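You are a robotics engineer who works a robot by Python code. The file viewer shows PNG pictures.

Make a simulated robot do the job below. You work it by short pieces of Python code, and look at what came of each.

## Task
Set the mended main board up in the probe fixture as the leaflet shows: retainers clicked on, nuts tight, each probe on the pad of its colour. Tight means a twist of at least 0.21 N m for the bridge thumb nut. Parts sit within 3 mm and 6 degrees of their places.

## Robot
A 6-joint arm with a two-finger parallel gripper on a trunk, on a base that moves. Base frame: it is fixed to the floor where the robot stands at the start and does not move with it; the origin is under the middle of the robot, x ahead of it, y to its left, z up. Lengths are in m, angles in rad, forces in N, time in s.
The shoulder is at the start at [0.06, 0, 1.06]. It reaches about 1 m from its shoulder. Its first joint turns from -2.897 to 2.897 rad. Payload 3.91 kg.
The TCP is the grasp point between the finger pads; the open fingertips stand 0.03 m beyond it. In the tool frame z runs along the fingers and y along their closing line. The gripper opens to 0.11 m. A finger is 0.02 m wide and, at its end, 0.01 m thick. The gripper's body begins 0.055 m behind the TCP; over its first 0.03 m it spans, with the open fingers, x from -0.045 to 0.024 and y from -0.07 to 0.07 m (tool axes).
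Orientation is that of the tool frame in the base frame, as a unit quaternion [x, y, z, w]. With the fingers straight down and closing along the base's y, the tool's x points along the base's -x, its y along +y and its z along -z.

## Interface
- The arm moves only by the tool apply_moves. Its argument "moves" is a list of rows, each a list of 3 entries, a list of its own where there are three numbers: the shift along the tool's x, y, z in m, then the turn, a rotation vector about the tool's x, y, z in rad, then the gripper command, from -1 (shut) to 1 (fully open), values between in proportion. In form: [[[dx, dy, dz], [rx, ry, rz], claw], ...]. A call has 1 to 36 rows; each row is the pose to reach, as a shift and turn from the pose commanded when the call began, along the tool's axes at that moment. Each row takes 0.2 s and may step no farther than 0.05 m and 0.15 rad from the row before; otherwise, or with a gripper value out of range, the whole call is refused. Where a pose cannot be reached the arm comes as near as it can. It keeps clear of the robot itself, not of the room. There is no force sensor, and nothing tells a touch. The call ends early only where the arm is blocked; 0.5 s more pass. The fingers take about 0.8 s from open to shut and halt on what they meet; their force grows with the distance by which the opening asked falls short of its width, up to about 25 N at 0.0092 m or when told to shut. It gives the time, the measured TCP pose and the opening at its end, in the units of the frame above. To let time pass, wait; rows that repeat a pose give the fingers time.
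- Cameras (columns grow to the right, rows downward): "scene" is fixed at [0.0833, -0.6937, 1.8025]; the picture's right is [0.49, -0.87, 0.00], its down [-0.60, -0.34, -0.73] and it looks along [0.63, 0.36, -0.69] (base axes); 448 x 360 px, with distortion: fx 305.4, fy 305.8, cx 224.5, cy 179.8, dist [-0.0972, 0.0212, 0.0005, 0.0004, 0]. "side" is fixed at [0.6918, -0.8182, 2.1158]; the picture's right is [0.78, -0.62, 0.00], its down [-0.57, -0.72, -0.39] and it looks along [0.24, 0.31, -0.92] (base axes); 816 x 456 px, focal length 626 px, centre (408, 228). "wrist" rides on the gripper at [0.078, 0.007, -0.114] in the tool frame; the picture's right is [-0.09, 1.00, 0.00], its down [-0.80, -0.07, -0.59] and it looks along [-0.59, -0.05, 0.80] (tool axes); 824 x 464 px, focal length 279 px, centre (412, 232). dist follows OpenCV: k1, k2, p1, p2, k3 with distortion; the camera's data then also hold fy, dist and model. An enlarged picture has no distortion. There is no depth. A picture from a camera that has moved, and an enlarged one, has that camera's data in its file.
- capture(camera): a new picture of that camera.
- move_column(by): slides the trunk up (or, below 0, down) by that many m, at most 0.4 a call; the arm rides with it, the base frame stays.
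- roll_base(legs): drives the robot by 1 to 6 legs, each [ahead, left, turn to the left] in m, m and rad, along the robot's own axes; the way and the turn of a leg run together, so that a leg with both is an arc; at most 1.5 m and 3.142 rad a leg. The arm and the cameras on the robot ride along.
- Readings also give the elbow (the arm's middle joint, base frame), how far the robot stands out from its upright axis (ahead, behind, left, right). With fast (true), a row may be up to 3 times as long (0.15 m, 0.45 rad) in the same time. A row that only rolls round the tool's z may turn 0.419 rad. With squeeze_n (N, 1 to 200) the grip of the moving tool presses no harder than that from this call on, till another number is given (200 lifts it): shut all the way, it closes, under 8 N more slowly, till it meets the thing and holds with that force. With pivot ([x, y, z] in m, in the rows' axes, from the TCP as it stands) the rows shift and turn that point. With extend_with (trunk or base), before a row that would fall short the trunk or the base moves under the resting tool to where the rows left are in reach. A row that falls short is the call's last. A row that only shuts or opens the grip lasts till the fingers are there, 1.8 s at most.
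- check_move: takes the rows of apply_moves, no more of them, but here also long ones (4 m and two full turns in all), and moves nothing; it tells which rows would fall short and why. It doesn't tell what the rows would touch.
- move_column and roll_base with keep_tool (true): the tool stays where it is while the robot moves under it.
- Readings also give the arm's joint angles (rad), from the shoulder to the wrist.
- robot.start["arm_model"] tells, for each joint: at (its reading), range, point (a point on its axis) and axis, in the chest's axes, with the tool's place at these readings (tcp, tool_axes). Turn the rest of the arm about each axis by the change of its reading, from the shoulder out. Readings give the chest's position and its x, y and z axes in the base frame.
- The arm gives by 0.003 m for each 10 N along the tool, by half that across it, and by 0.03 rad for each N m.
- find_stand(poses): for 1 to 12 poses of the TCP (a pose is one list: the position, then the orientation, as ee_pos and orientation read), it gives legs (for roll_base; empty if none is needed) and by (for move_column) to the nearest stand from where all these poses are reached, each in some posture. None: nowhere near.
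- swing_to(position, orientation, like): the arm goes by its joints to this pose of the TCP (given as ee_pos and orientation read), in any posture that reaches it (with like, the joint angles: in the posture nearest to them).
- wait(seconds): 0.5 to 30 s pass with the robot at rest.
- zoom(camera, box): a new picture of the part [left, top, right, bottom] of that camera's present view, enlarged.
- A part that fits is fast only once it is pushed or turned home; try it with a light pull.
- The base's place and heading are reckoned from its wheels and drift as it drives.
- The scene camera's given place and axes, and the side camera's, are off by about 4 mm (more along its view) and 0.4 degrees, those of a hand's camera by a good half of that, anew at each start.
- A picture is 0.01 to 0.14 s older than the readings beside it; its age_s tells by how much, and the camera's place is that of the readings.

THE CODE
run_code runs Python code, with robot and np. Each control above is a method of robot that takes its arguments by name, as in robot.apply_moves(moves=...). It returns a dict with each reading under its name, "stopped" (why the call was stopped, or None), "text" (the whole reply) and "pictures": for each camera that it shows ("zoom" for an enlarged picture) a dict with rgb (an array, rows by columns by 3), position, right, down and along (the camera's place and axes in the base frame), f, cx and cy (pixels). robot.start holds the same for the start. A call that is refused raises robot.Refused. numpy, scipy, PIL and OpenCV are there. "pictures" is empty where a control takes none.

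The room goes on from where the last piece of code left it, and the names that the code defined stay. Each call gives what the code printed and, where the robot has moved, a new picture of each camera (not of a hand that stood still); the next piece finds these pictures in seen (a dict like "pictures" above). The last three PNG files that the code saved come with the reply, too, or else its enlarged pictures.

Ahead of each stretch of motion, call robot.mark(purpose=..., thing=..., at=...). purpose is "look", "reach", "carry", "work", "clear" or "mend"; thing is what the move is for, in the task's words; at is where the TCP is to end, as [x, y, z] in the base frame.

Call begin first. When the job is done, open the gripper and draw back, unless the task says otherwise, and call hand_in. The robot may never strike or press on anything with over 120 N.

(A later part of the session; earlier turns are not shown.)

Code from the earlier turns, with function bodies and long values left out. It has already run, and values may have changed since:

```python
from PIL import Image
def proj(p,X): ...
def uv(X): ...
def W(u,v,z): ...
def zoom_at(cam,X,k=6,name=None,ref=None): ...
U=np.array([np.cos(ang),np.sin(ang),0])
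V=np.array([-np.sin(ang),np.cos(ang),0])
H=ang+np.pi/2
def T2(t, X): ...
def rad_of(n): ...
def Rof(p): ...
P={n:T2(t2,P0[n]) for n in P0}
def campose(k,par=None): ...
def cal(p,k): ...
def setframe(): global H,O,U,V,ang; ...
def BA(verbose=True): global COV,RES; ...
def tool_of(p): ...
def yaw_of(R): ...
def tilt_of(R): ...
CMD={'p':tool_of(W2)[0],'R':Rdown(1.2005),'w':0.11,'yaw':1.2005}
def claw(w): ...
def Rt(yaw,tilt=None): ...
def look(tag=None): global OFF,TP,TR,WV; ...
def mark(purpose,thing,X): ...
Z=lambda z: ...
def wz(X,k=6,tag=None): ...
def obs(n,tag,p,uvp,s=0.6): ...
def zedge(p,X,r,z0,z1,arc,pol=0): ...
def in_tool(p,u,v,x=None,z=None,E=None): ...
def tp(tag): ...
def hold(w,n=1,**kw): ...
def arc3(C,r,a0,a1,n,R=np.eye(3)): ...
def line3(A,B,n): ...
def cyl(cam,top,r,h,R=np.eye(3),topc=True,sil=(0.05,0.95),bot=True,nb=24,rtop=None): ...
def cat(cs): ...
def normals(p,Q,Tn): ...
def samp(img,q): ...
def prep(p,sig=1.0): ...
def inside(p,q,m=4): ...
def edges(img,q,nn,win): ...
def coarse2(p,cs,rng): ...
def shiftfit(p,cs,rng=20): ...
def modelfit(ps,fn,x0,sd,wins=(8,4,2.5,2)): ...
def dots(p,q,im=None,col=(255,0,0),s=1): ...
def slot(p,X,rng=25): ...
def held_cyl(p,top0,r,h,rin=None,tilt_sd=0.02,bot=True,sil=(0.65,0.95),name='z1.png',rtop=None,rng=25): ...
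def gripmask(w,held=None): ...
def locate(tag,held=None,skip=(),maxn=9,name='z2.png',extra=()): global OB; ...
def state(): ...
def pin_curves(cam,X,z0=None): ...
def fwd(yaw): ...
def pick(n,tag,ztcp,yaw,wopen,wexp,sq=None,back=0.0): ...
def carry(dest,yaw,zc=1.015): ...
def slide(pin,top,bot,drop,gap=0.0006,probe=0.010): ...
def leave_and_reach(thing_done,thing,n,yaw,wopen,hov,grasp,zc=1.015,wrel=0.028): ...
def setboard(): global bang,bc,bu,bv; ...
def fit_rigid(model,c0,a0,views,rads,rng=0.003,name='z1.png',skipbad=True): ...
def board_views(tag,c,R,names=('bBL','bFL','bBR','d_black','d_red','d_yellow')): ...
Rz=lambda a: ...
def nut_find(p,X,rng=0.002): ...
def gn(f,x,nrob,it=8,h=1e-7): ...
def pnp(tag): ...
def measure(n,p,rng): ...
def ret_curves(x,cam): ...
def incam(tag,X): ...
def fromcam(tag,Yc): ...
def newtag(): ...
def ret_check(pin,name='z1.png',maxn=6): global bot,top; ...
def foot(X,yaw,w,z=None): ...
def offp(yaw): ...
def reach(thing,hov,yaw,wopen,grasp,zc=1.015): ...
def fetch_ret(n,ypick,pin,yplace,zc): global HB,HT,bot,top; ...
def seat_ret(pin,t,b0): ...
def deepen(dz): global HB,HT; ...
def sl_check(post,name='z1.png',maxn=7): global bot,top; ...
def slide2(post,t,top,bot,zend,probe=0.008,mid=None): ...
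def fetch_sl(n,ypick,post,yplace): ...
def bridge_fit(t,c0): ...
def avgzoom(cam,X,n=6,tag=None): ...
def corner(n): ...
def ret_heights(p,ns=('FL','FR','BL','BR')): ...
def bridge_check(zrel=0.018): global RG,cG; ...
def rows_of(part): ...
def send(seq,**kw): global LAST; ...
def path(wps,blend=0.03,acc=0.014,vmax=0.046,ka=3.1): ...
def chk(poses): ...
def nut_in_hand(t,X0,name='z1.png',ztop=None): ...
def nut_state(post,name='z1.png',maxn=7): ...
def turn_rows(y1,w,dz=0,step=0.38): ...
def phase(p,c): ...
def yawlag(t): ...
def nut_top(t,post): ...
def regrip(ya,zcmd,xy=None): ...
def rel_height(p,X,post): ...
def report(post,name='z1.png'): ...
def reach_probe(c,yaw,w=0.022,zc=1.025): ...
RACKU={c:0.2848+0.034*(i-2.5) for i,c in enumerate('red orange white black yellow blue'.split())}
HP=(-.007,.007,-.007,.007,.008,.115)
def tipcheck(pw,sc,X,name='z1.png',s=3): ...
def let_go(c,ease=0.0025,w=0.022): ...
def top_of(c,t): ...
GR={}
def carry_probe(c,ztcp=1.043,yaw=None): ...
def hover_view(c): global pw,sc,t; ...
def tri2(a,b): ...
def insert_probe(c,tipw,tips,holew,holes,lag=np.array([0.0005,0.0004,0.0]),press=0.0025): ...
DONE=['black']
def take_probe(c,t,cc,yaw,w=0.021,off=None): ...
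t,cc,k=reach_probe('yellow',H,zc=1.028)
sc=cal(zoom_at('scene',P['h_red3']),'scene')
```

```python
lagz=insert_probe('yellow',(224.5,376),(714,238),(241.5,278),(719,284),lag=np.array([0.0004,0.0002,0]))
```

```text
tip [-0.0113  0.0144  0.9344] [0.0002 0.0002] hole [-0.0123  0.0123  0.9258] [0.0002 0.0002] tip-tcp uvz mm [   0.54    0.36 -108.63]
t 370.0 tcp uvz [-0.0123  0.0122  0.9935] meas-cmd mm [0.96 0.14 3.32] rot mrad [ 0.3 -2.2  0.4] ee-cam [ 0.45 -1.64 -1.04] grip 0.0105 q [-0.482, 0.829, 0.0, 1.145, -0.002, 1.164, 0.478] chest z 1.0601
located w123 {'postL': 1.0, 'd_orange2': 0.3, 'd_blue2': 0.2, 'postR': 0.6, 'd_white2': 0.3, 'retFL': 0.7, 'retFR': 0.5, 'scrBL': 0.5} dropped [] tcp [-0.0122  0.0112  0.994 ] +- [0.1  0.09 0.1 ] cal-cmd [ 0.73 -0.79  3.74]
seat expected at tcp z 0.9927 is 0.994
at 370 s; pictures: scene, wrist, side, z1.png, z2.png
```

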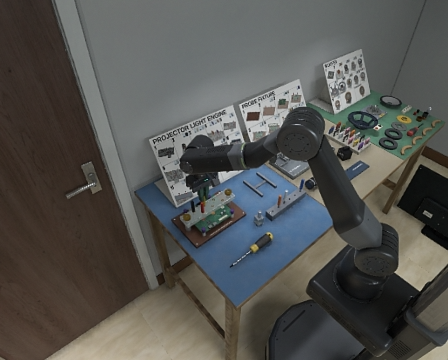

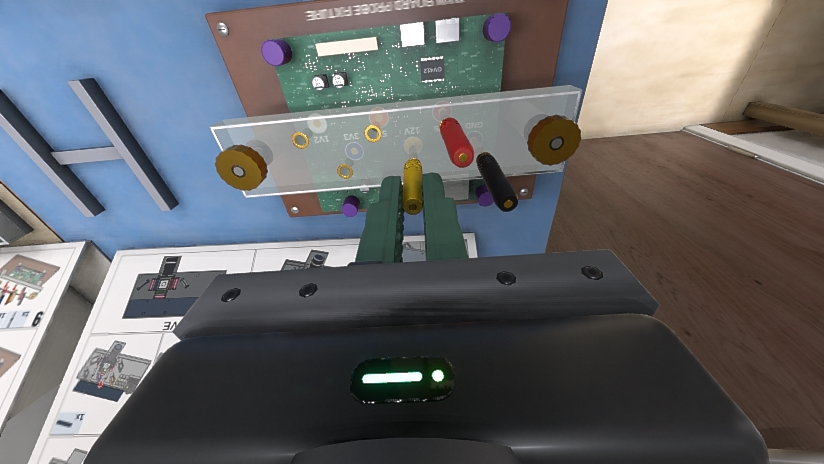

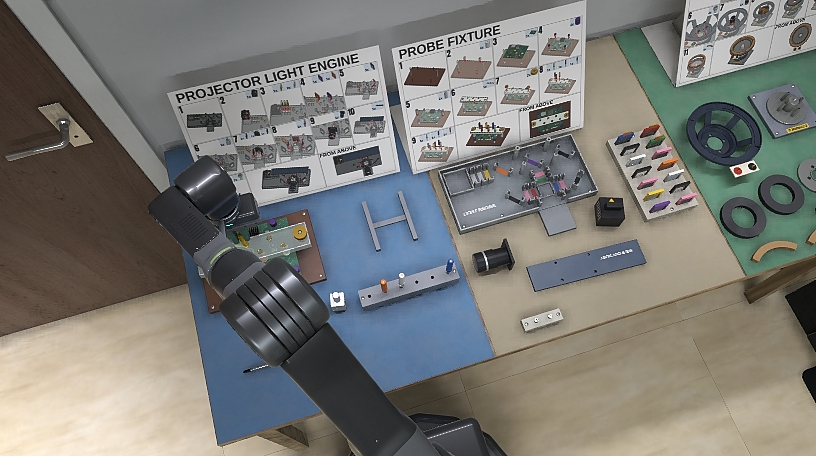

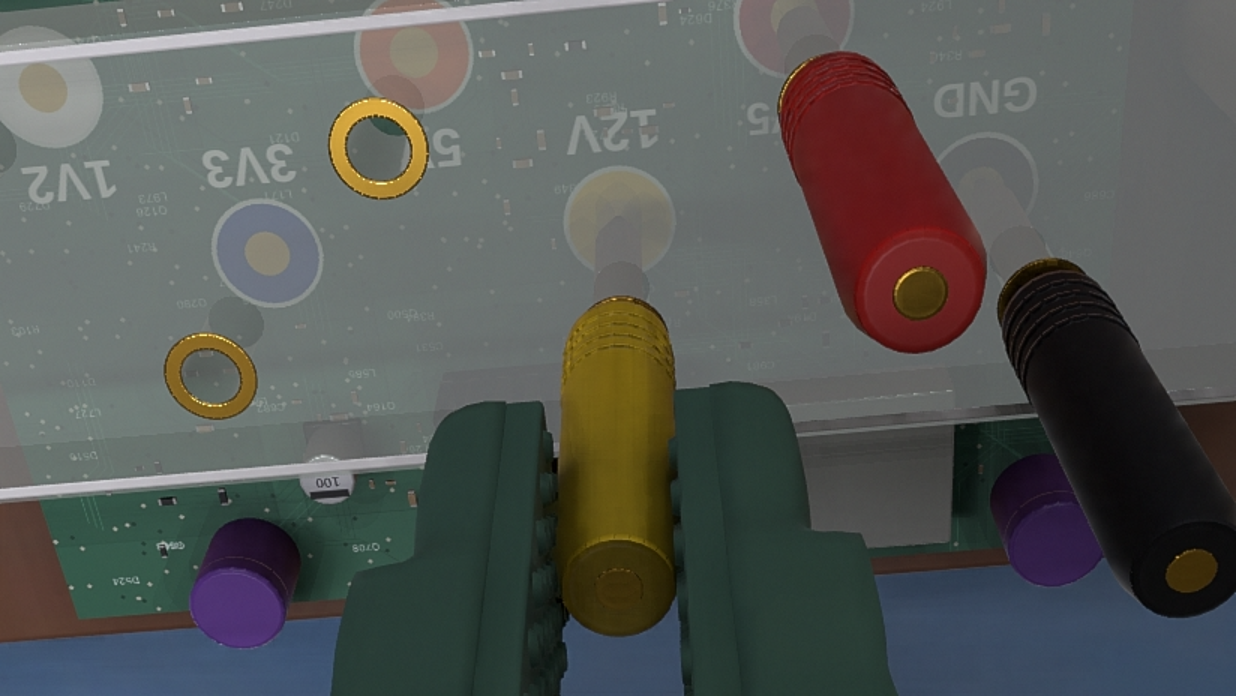

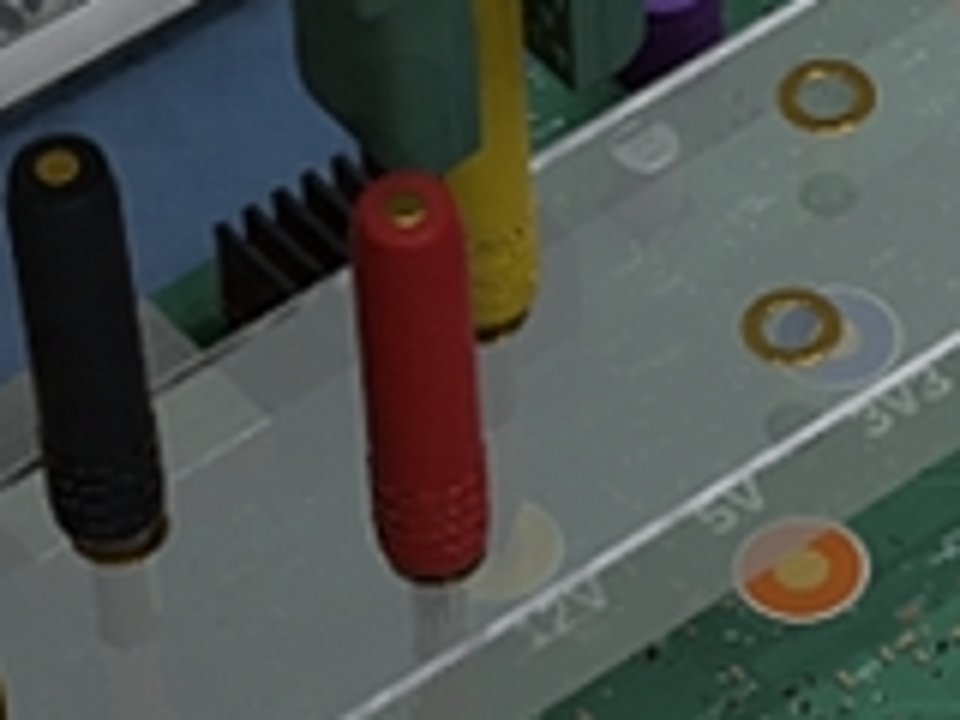

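```python
let_go('yellow',ease=0.003);DONE.append('yellow')
t,cc,k=reach_probe('orange',H,zc=1.03)
sc=cal(zoom_at('scene',P['h_yellow3']),'scene');Image.fromarray(sc['rgb'].astype('uint8')).resize((1120,900),Image.BICUBIC).save('z2.png')
```

```text
open 0.0214
t 374.2 tcp uvz [ 0.2308 -0.1562  0.9959] meas-cmd mm [-0.08 -0.38  0.17] rot mrad [ 0.5 -2.  -1.7] ee-cam [0.64 0.02 2.06] grip 0.0214 q [-0.101, 0.447, 0.0, 1.81, -0.003, 0.883, 0.098] chest z 1.0599
probe top seen at [ 0.0772 -0.993   0.    ] 0.0021835272759096374 0.9444444444444444
at 374 s; pictures: scene, wrist, side, z1.png, z2.png
```

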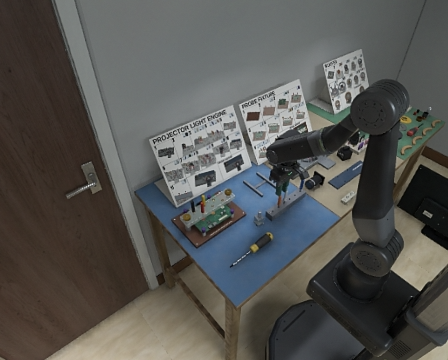

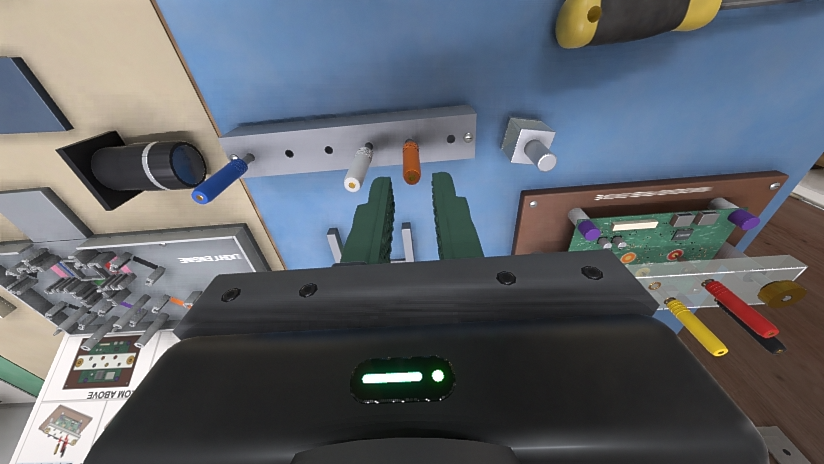

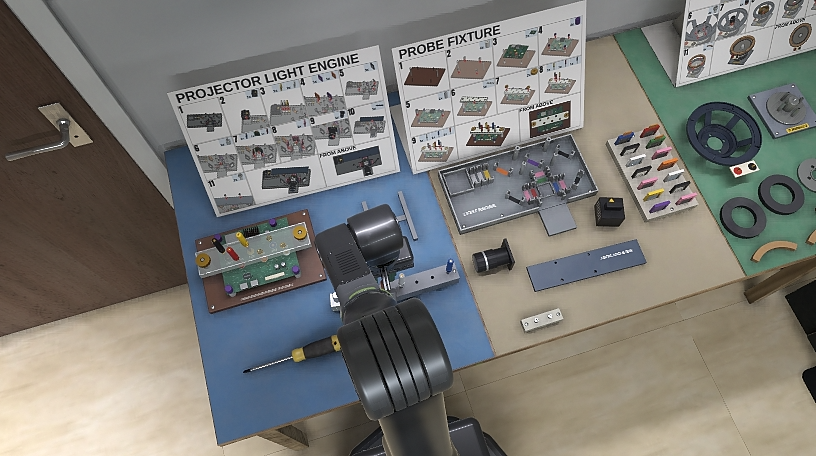

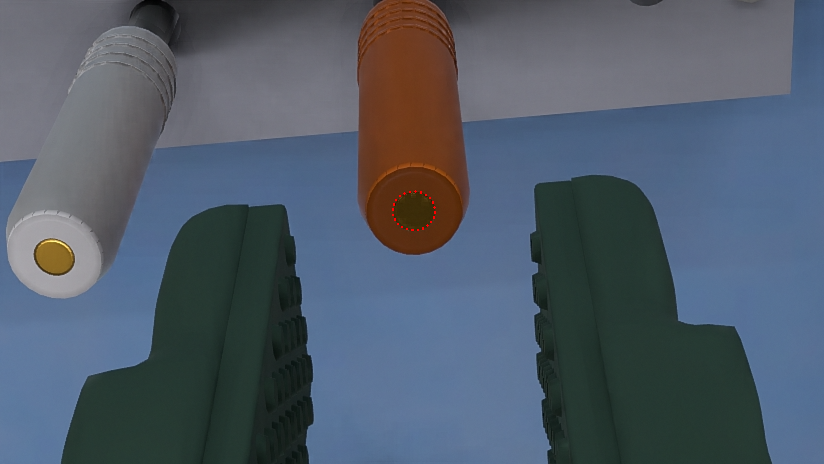

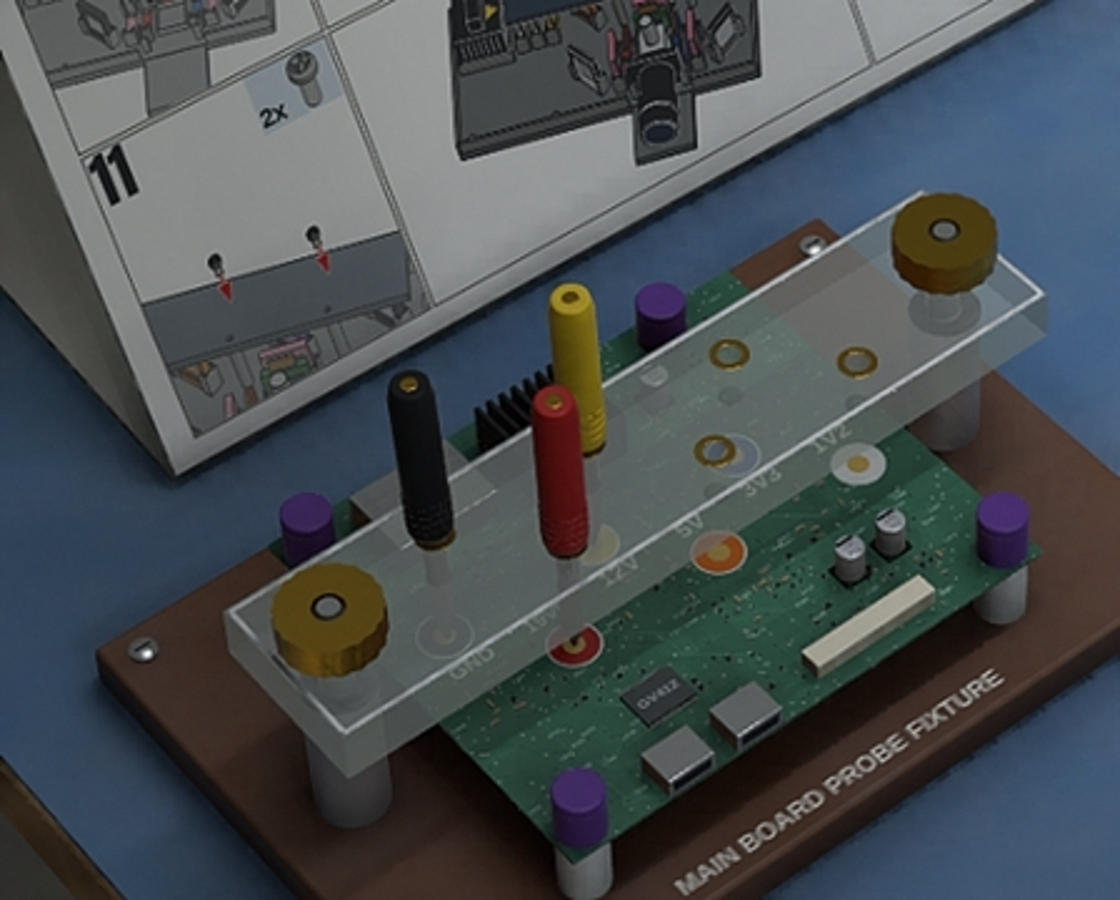

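```python
take_probe('orange',t,cc,H)
carry_probe('orange',ztcp=1.044)
hover_view('orange')
```

```text
lean along fwd mm -0.735524533464061 along closing -2.228338042076265
grip 0.0106
tip below tcp (raw) 0.10711224948672604
t 379.8 tcp uvz [ 0.0124 -0.0112  1.0444] meas-cmd mm [0.73 0.13 0.63] rot mrad [-3.5  1.8 -4.1] ee-cam [ 1.59  0.75 -0.33] grip 0.0106 q [-0.459, 0.712, 0.0, 1.199, 0.0, 1.232, 0.456] chest z 1.0594
located w125 {'postR': 0.5, 'postL': 0.4, 'd_blue2': 0.2, 'd_yellow2': 0.1, 'd_white2': 0.2, 'd_red2': 0.4, 'd_black2': 0.4, 'retFR': 0.4} dropped [] tcp [ 0.0126 -0.0107  1.0444] +- [0.15 0.14 0.15] cal-cmd [1.11 0.47 0.62]
nominal tip [ 0.0126 -0.0111  0.9382] hole [ 0.0118 -0.0116  0.9259]
  hole px [241.2 281.2] tip px [226.6 371.2]
  hole px [721.4 283.1] tip px [721.9 227.9]
at 380 s; pictures: scene, wrist, side, z1.png, z2.png
```

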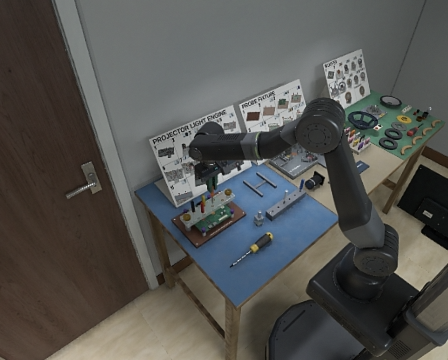

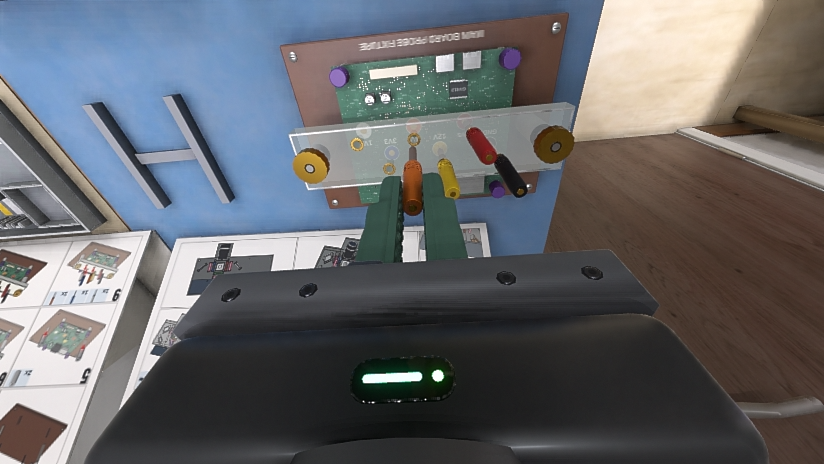

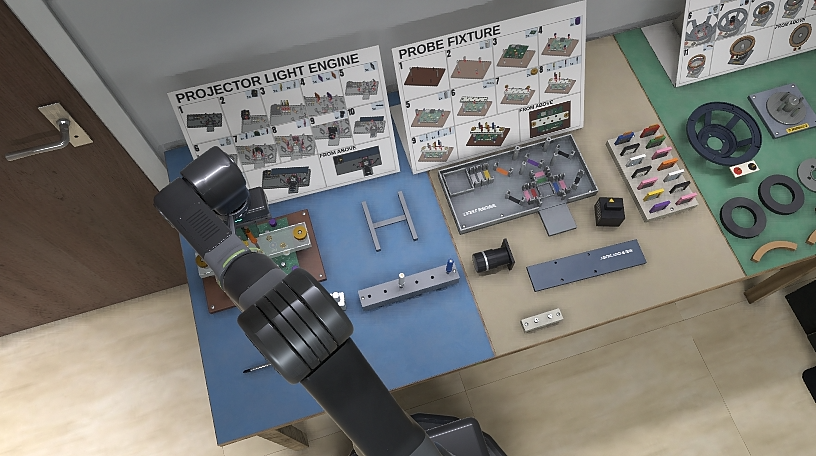

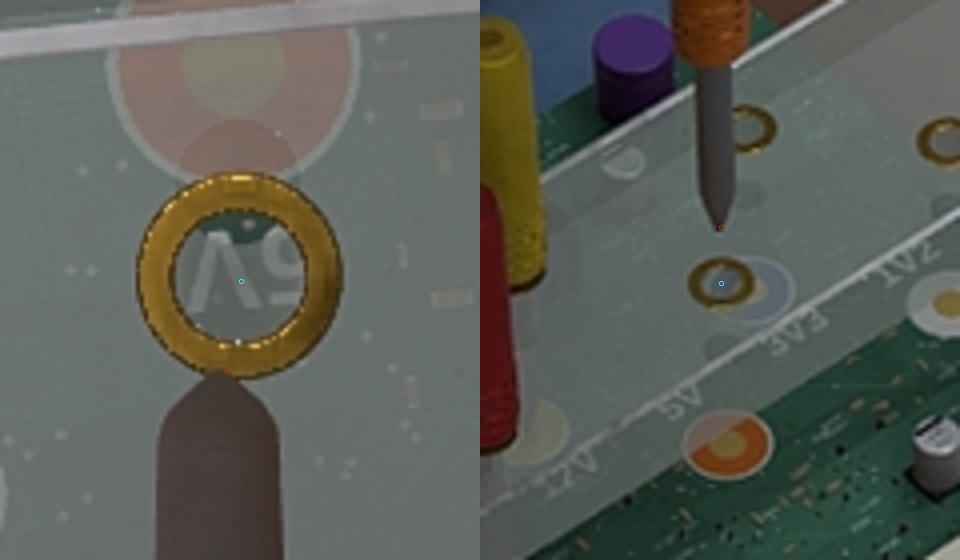

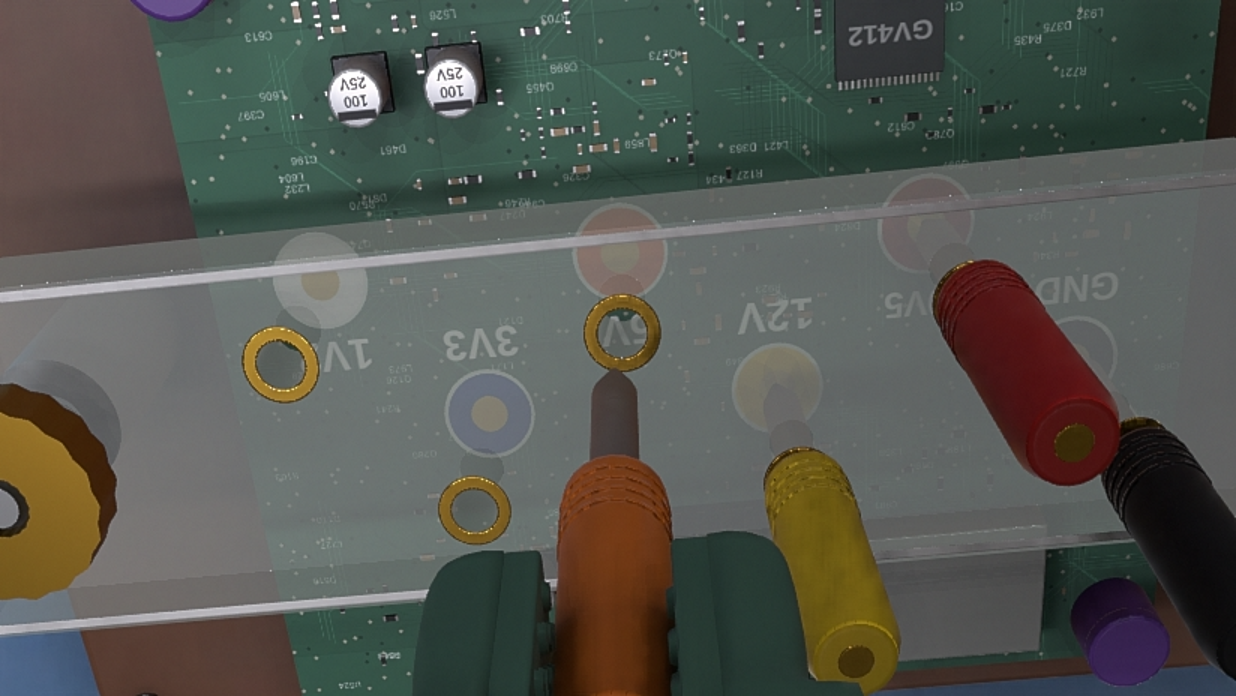

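```python
def insert_probe(c,tipw,tips,holew,holes,lag=np.array([0.0004,0.0,0.0]),press=0.0022):
    tip,e1=tri2(tipw,tips);hole,e2=tri2(holew,holes);T=tp(t)
    print('tip',uv(tip),np.round(e1,4),'hole',uv(hole),np.round(e2,4),'tip-tcp uvz mm',np.round(np.array([(tip-T)@U,(tip-T)@V,(tip-T)[2]])*1000,2))
    hole=0.5*(hole+P['h_'+c+'3']);d=(hole-tip)*[1,1,0];assert np.linalg.norm(d)<0.005
    L=(T-tip)[2];assert 0.103<L<0.111;zs=0.8853+L;xy=(T+d-lag)[:2]
    mark('work',c+' probe',np.r_[(T+d)[:2],zs])
    send(path([(np.r_[xy,0.9259+L+0.001],H,0,0.008),(np.r_[xy,0.9259+L-0.010],H,0,0.008),(np.r_[xy,zs+0.005],H,0,0.012),(np.r_[xy,zs-press],H,0,0.004)],blend=0.004))
    t2=newtag();look(t2);locate(t2,held=HP,name=None,skip=['d_'+k+'2' for k in DONE+[c]])
    X=P['h_'+c+'3'];Image.fromarray(wz(X,4,tag=t2)['rgb'].astype('uint8')).resize((1236,696)).save('z1.png')
    s_=cal(zoom_at('scene',X),'scene');im=Image.fromarray(s_['rgb'].astype('uint8'));q=proj(s_,X)
    im.crop([int(q[0]-80),int(q[1]-50),int(q[0]+80),int(q[1]+70)]).resize((960,720),Image.BICUBIC).save('z2.png')
    print('seat expected at tcp z',round(zs,4),'is',round(tp(t2)[2],4));return tp(t2)[2]-CMD['p'][2]
lagz=insert_probe('orange',(219,369),(719,233),(239.5,276),(720.5,283))
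```

```text
tip [ 0.0129 -0.0103  0.936 ] [0.0002 0.0002] hole [ 0.0117 -0.0117  0.926 ] [0.0002 0.0002] tip-tcp uvz mm [   0.25    0.42 -108.46]
t 381.5 tcp uvz [ 0.0102 -0.0117  0.993 ] meas-cmd mm [-0.66  0.82  1.49] rot mrad [-3.8  0.7 -2.2] ee-cam [ 1.01 -0.98 -0.05] grip 0.0106 q [-0.464, 0.771, 0.0, 1.257, -0.002, 1.117, 0.461] chest z 1.0594
located w126 {'postR': 0.4, 'd_white2': 0.2, 'postL': 0.5, 'retFR': 0.3, 'retFL': 1.1, 'retBL': 1.1, 'scrFR': 0.6, 'scrBR': 0.5, 'scrFL': 0.5} dropped [] tcp [ 0.011  -0.0121  0.9929] +- [0.1  0.09 0.09] cal-cmd [-0.13  0.12  1.37]
seat expected at tcp z 0.9938 is 0.9929
at 381 s; pictures: scene, wrist, side, z1.png, z2.png
```

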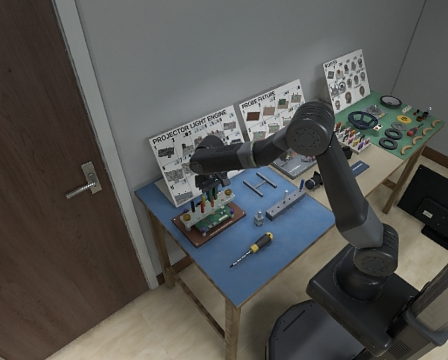

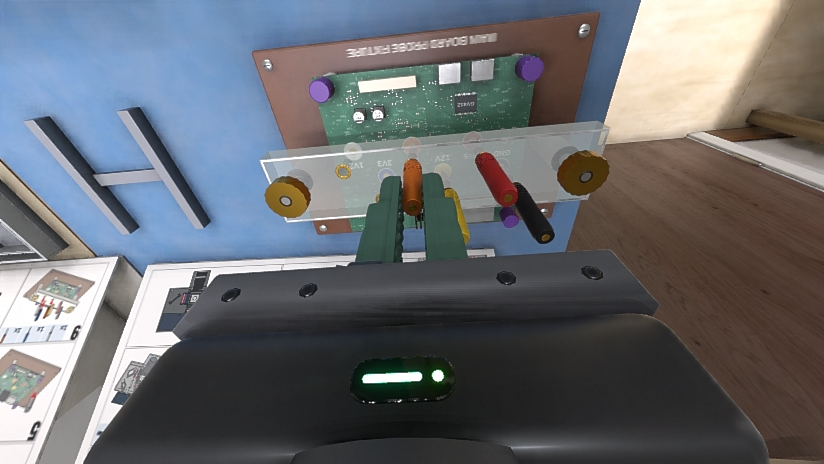

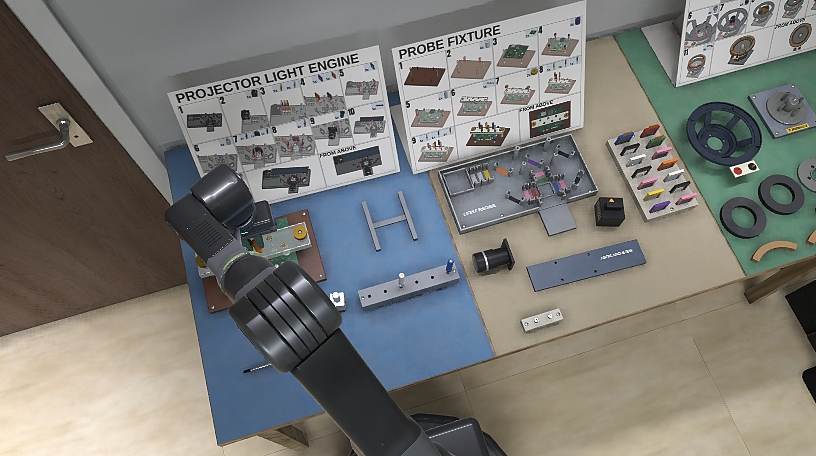

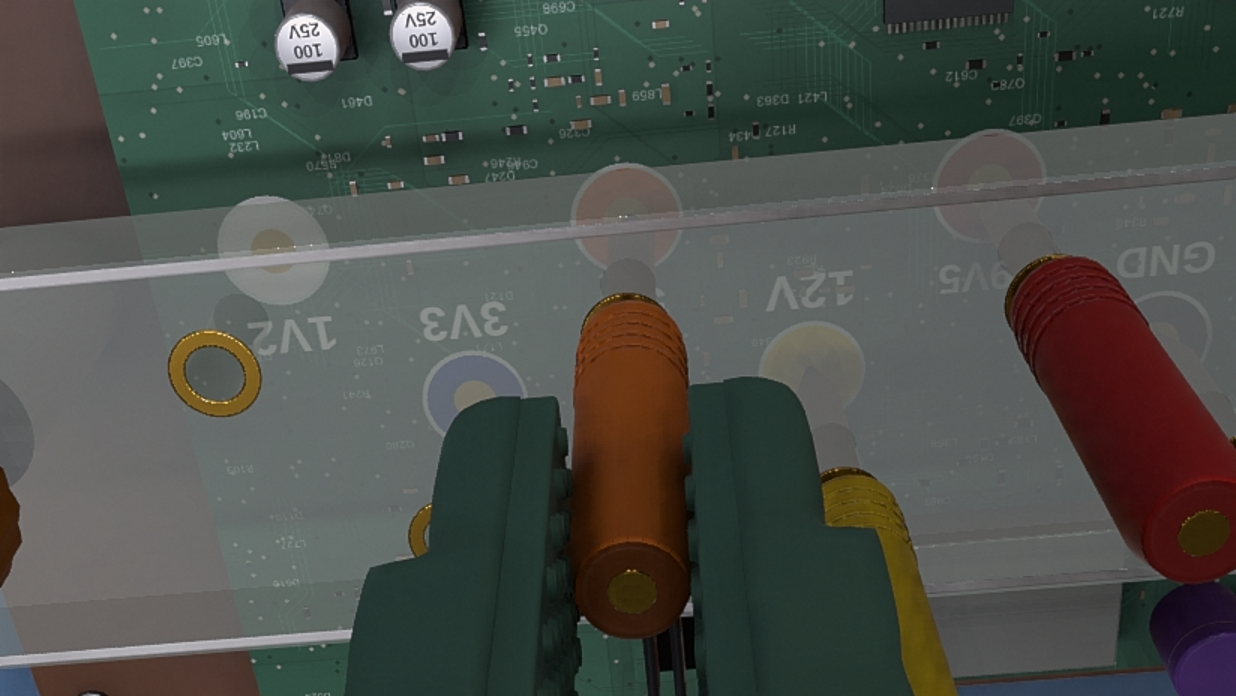

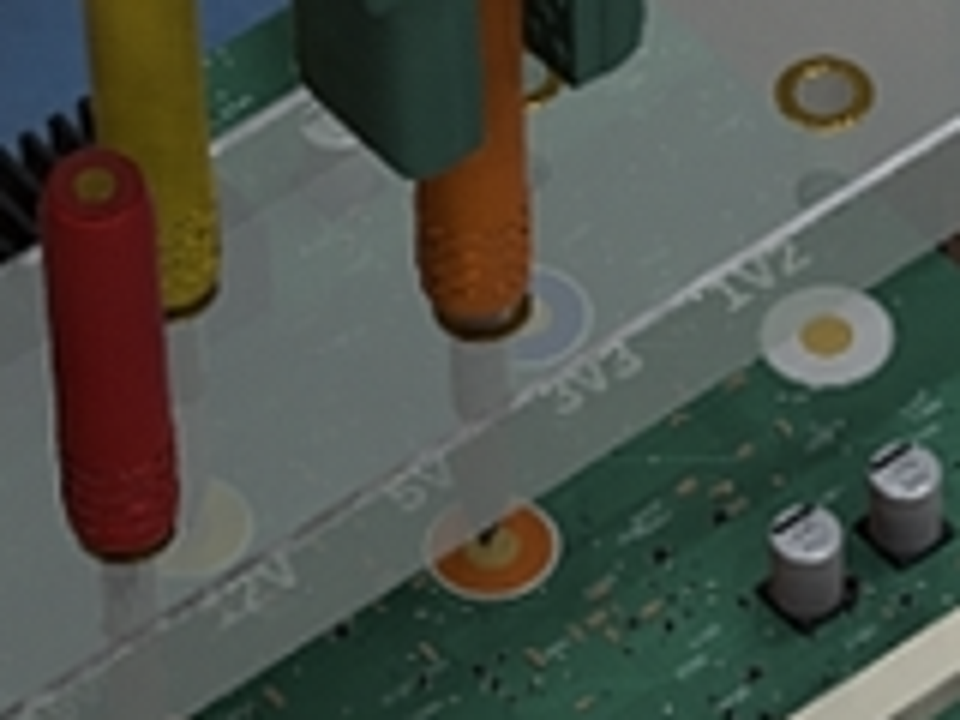

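```python
let_go('orange',ease=0.0);DONE.append('orange')
t,cc,k=reach_probe('blue',H,zc=1.03)
sc=cal(zoom_at('scene',P['h_orange3']),'scene');Image.fromarray(sc['rgb'].astype('uint8')).resize((1120,900),Image.BICUBIC).save('z2.png')
```

```text
open 0.0215
t 385.8 tcp uvz [ 0.3708 -0.1554  0.9968] meas-cmd mm [-0.73 -1.09  1.07] rot mrad [-1.6  2.4 -4. ] ee-cam [-0.03  0.13 -0.45] grip 0.0215 q [0.246, 0.511, 0.0, 1.709, -0.002, 0.925, -0.248] chest z 1.0595
probe top seen at [-0.0909 -0.3398  0.    ] 0.002149093658257337 0.9861111111111112
at 386 s; pictures: scene, wrist, side, z1.png, z2.png
```

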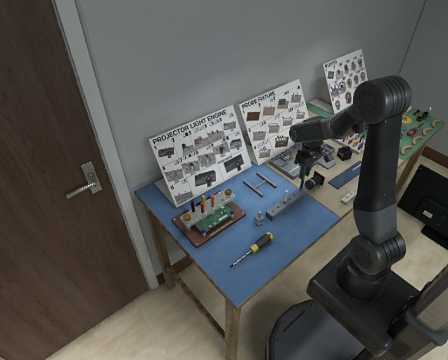

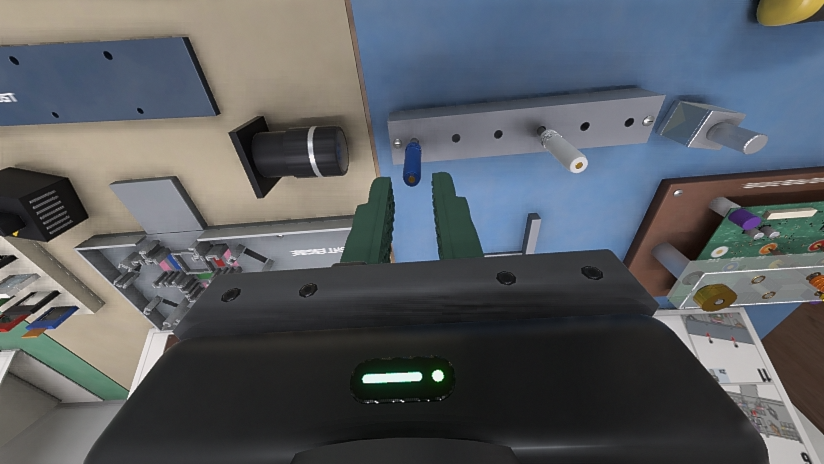

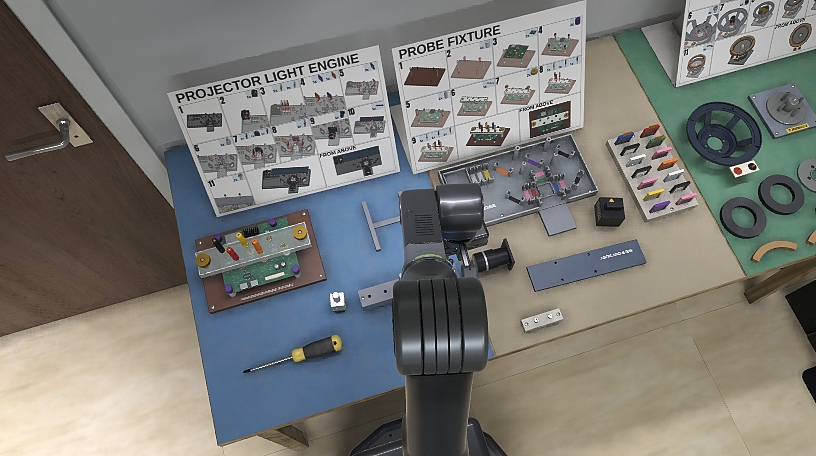

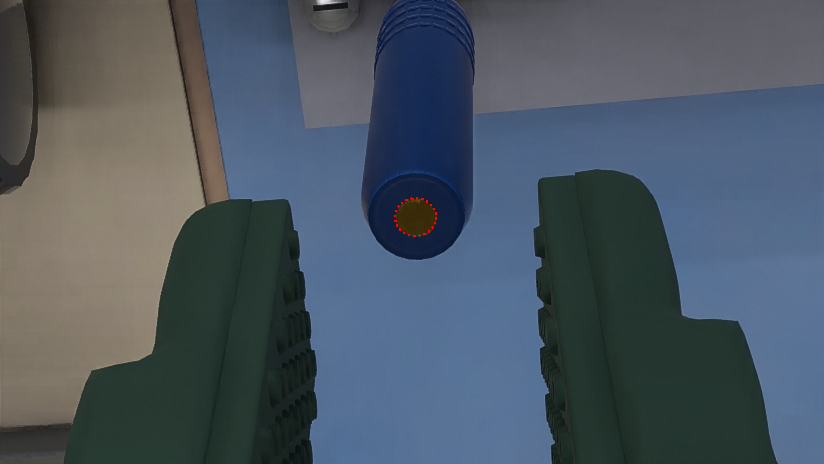

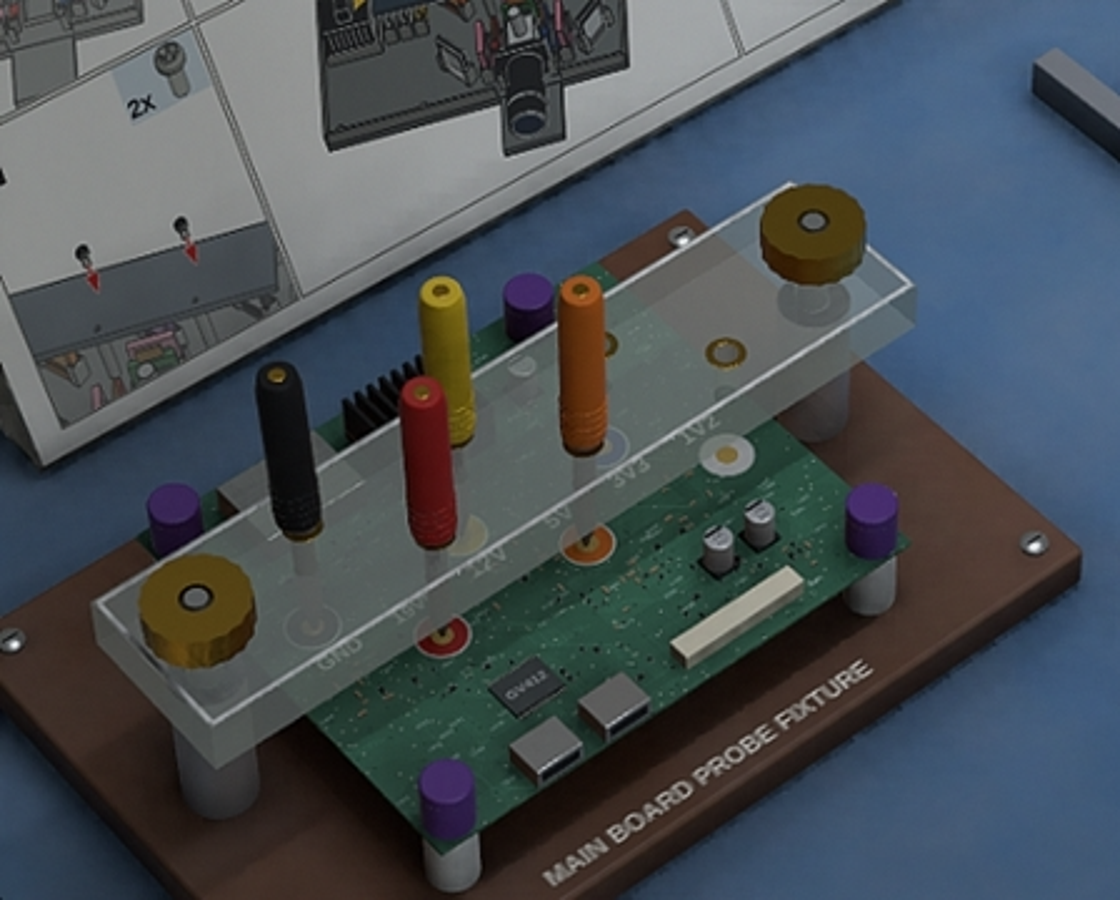

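```python
take_probe('blue',t,cc,H)
carry_probe('blue',ztcp=1.044)
hover_view('blue')
```

```text
lean along fwd mm 0.9380049971603835 along closing 2.183620142429294
grip 0.0109
tip below tcp (raw) 0.10507138545358674
t 392.0 tcp uvz [0.0359 0.0116 1.0445] meas-cmd mm [-0.17 -0.85  0.71] rot mrad [-3.4 -3.3 -3.3] ee-cam [ 0.96 -0.19 -0.41] grip 0.0105 q [-0.407, 0.744, 0.0, 1.147, -0.002, 1.255, 0.403] chest z 1.0607
located w128 {'postR': 0.6, 'd_orange2': 0.5, 'd_white2': 0.3, 'd_yellow2': 0.3, 'postL': 0.2, 'd_red2': 0.7, 'd_black2': 0.3, 'retBL': 0.9} dropped [] tcp [0.035  0.0119 1.044 ] +- [0.15 0.13 0.16] cal-cmd [-0.82 -0.28  0.18]
nominal tip [0.0355 0.0117 0.9378] hole [0.0357 0.0125 0.9259]
  hole px [240.3 281.7] tip px [242.5 345. ]
  hole px [723.  282.1] tip px [723.2 235.7]
at 392 s; pictures: scene, wrist, side, z1.png, z2.png
```

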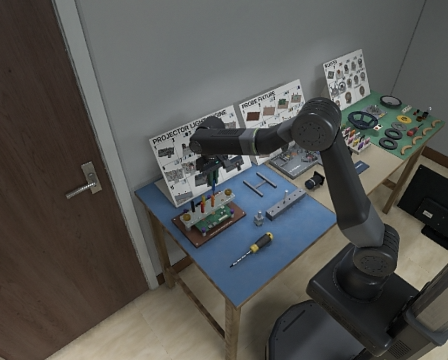

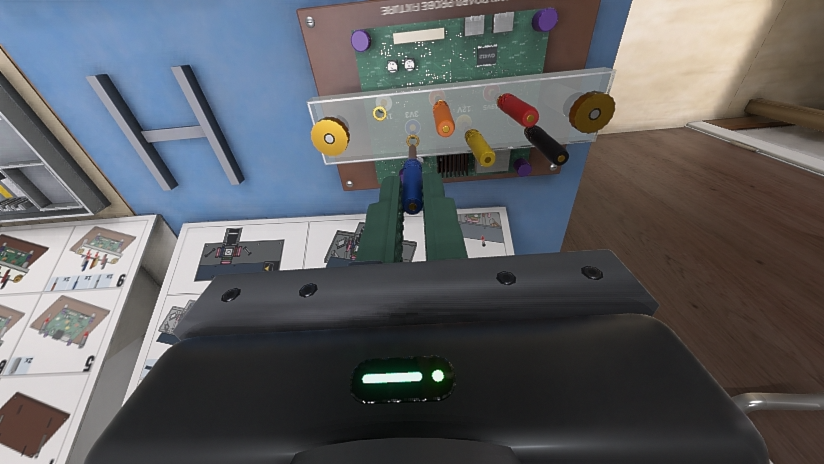

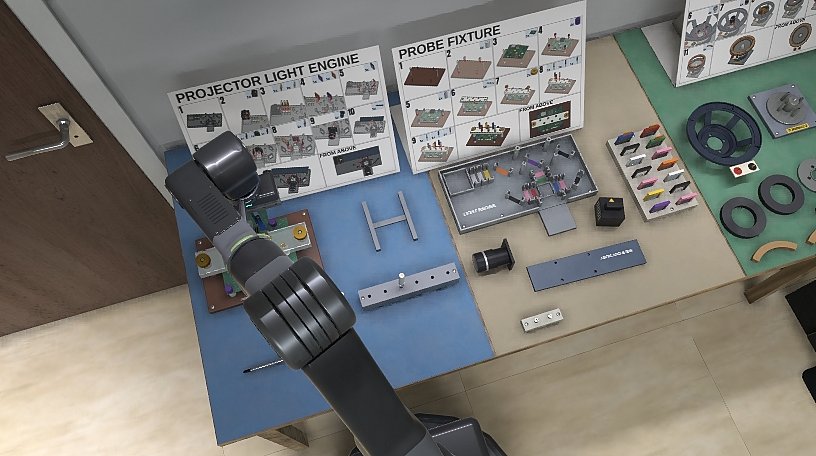

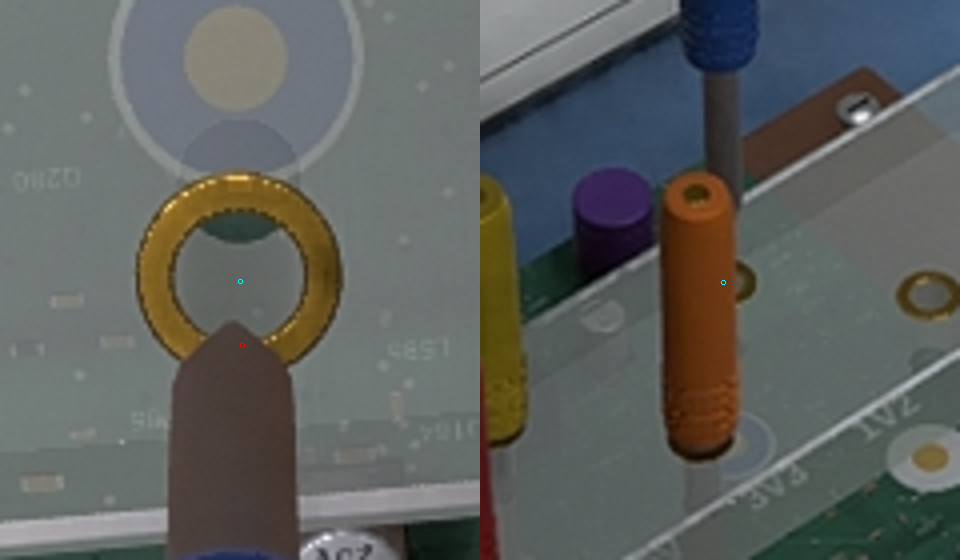

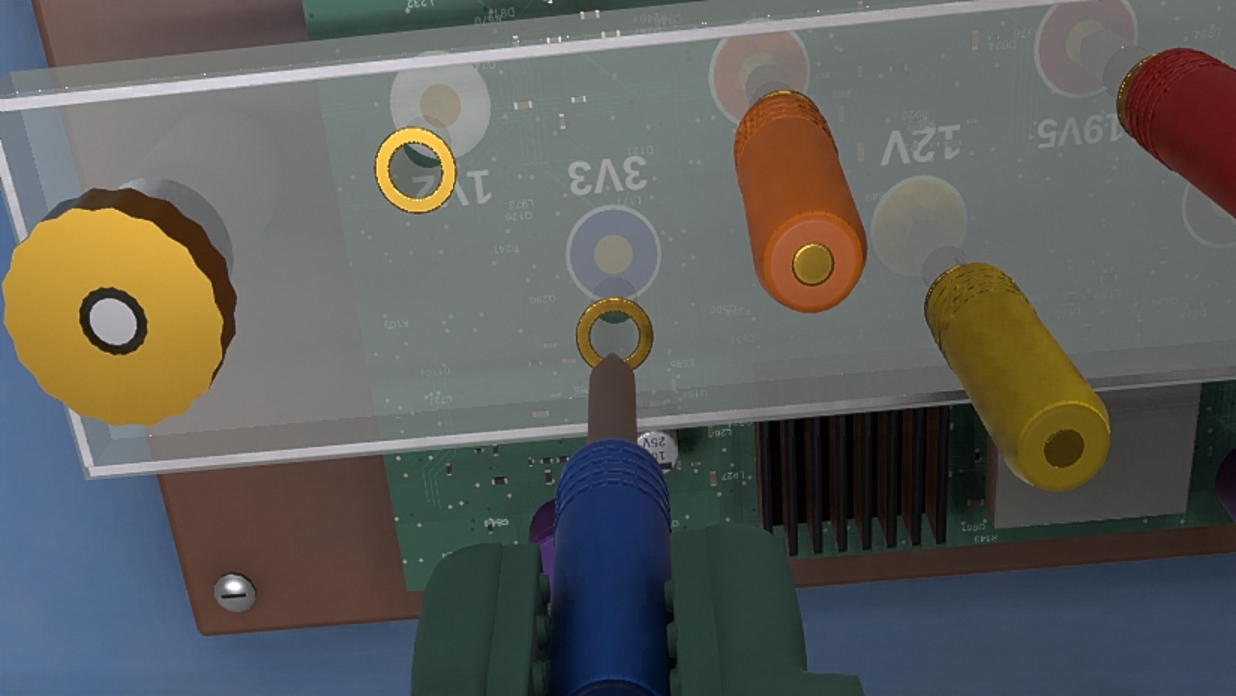

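```python
lagz=insert_probe('blue',(233,319),(727,236),(239.5,276),(722,282),press=0.0028)
```

```text
tip [0.0356 0.0104 0.9386] [0.0003 0.0003] hole [0.0356 0.0123 0.926 ] [0.0002 0.0002] tip-tcp uvz mm [   0.6    -1.54 -105.42]
t 393.7 tcp uvz [0.0354 0.0148 0.9909] meas-cmd mm [1.06 0.72 3.02] rot mrad [-3.4 -1.1 -1.7] ee-cam [-0.27 -0.74 -1.14] grip 0.0105 q [-0.407, 0.81, 0.0, 1.192, -0.002, 1.143, 0.401] chest z 1.0608
located w129 {'postR': 0.3, 'd_white2': 0.2, 'postL': 0.7, 'retFR': 0.3, 'retBL': 1.4, 'scrBR': 0.1, 'scrBL': 0.3} dropped [] tcp [0.0351 0.0141 0.9912] +- [0.1  0.08 0.11] cal-cmd [0.51 0.18 3.26]
seat expected at tcp z 0.9907 is 0.9912
at 394 s; pictures: scene, wrist, side, z1.png, z2.png
```

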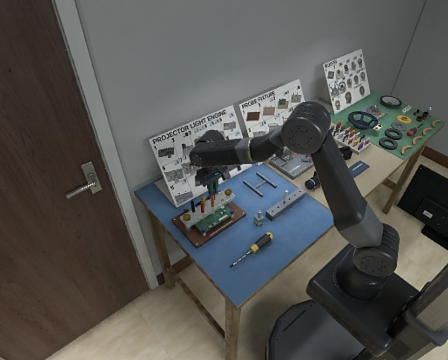

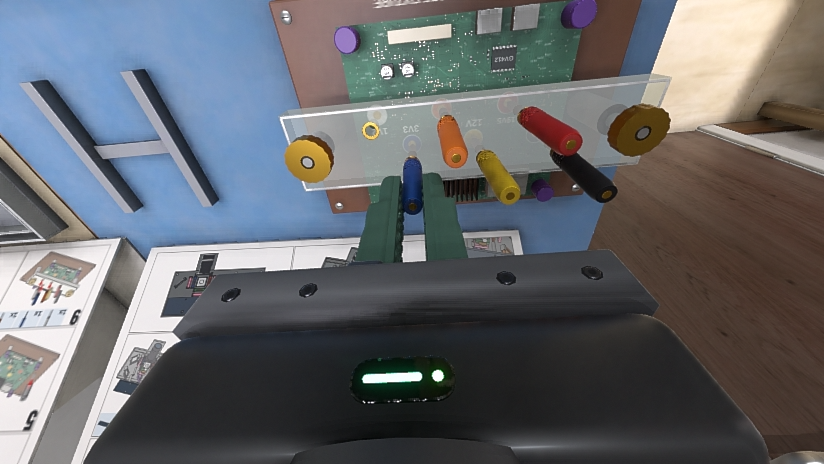

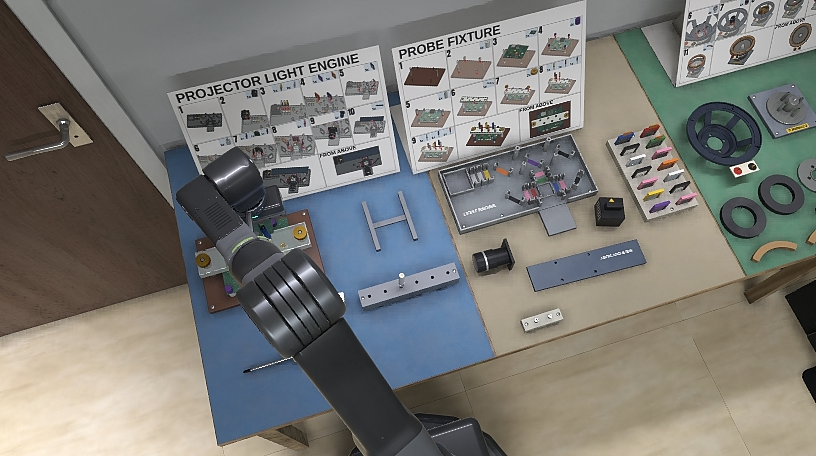

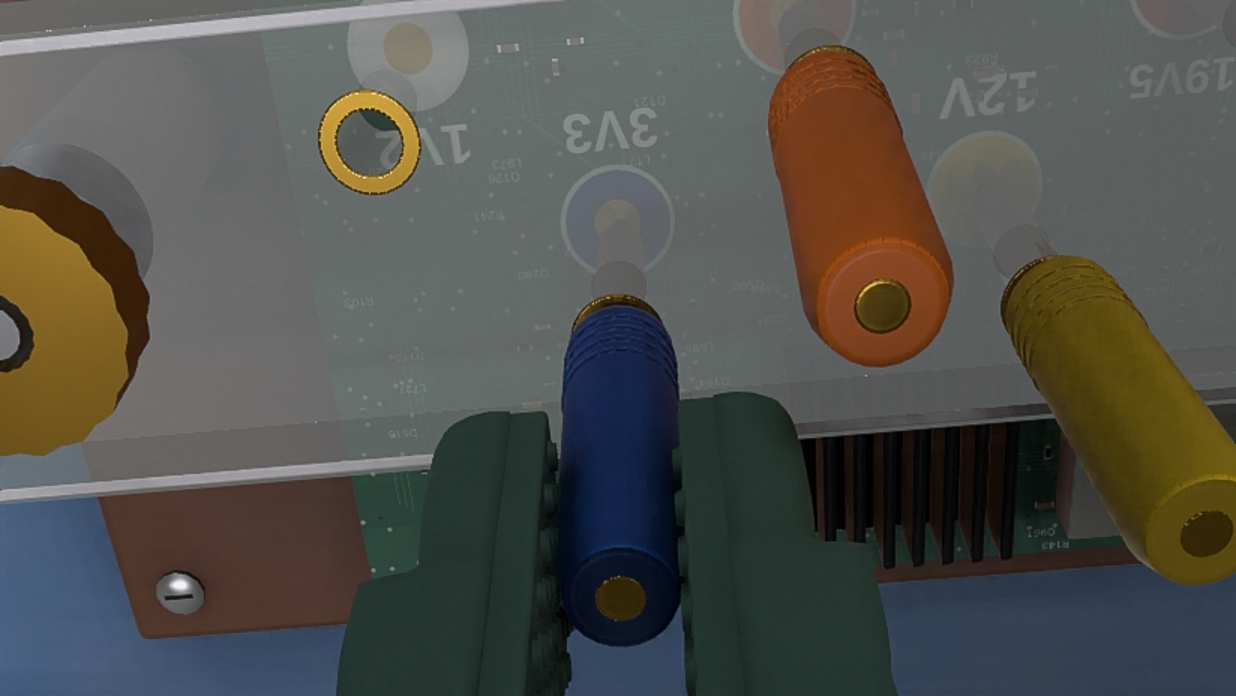

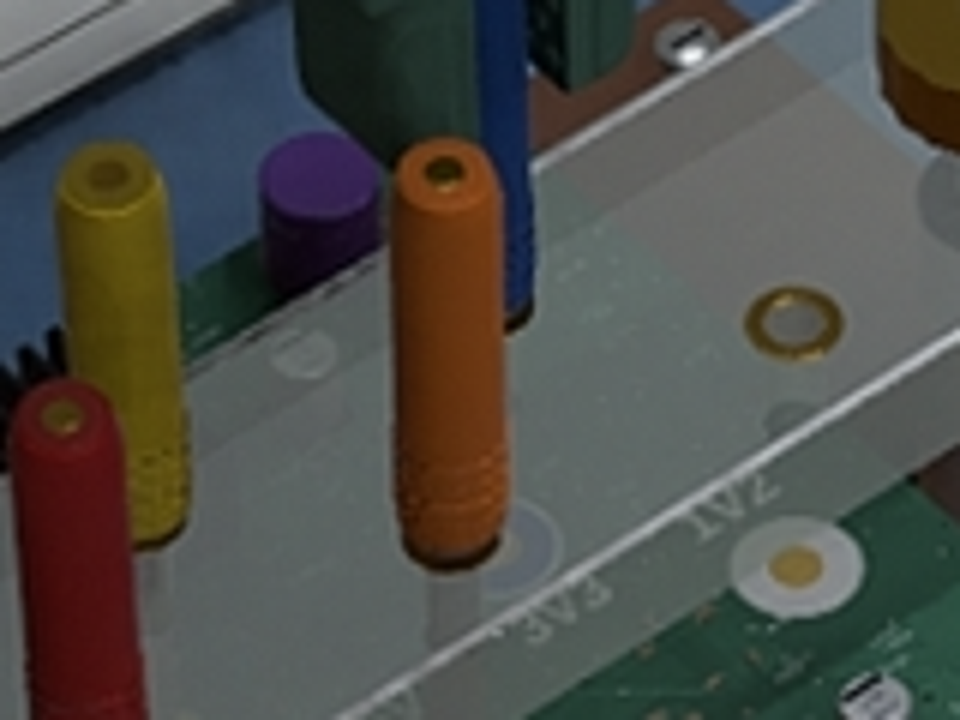

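```python
let_go('blue',ease=0.0025);DONE.append('blue')
t,cc,k=reach_probe('white',H,zc=1.03)
sc=cal(zoom_at('scene',P['h_orange3']),'scene');Image.fromarray(sc['rgb'].astype('uint8')).resize((1120,900),Image.BICUBIC).save('z2.png')
```

```text
open 0.0216
t 398.1 tcp uvz [ 0.2667 -0.1553  0.9968] meas-cmd mm [-2.76 -0.23  1.08] rot mrad [-1.6  2.5 -2.1] ee-cam [0.71 0.27 1.26] grip 0.0216 q [-0.007, 0.457, 0.0, 1.794, 0.0, 0.894, 0.002] chest z 1.0599
probe top seen at [-0.4194  0.2724  0.    ] 0.002169244948731424 1.0
at 398 s; pictures: scene, wrist, side, z1.png, z2.png
```

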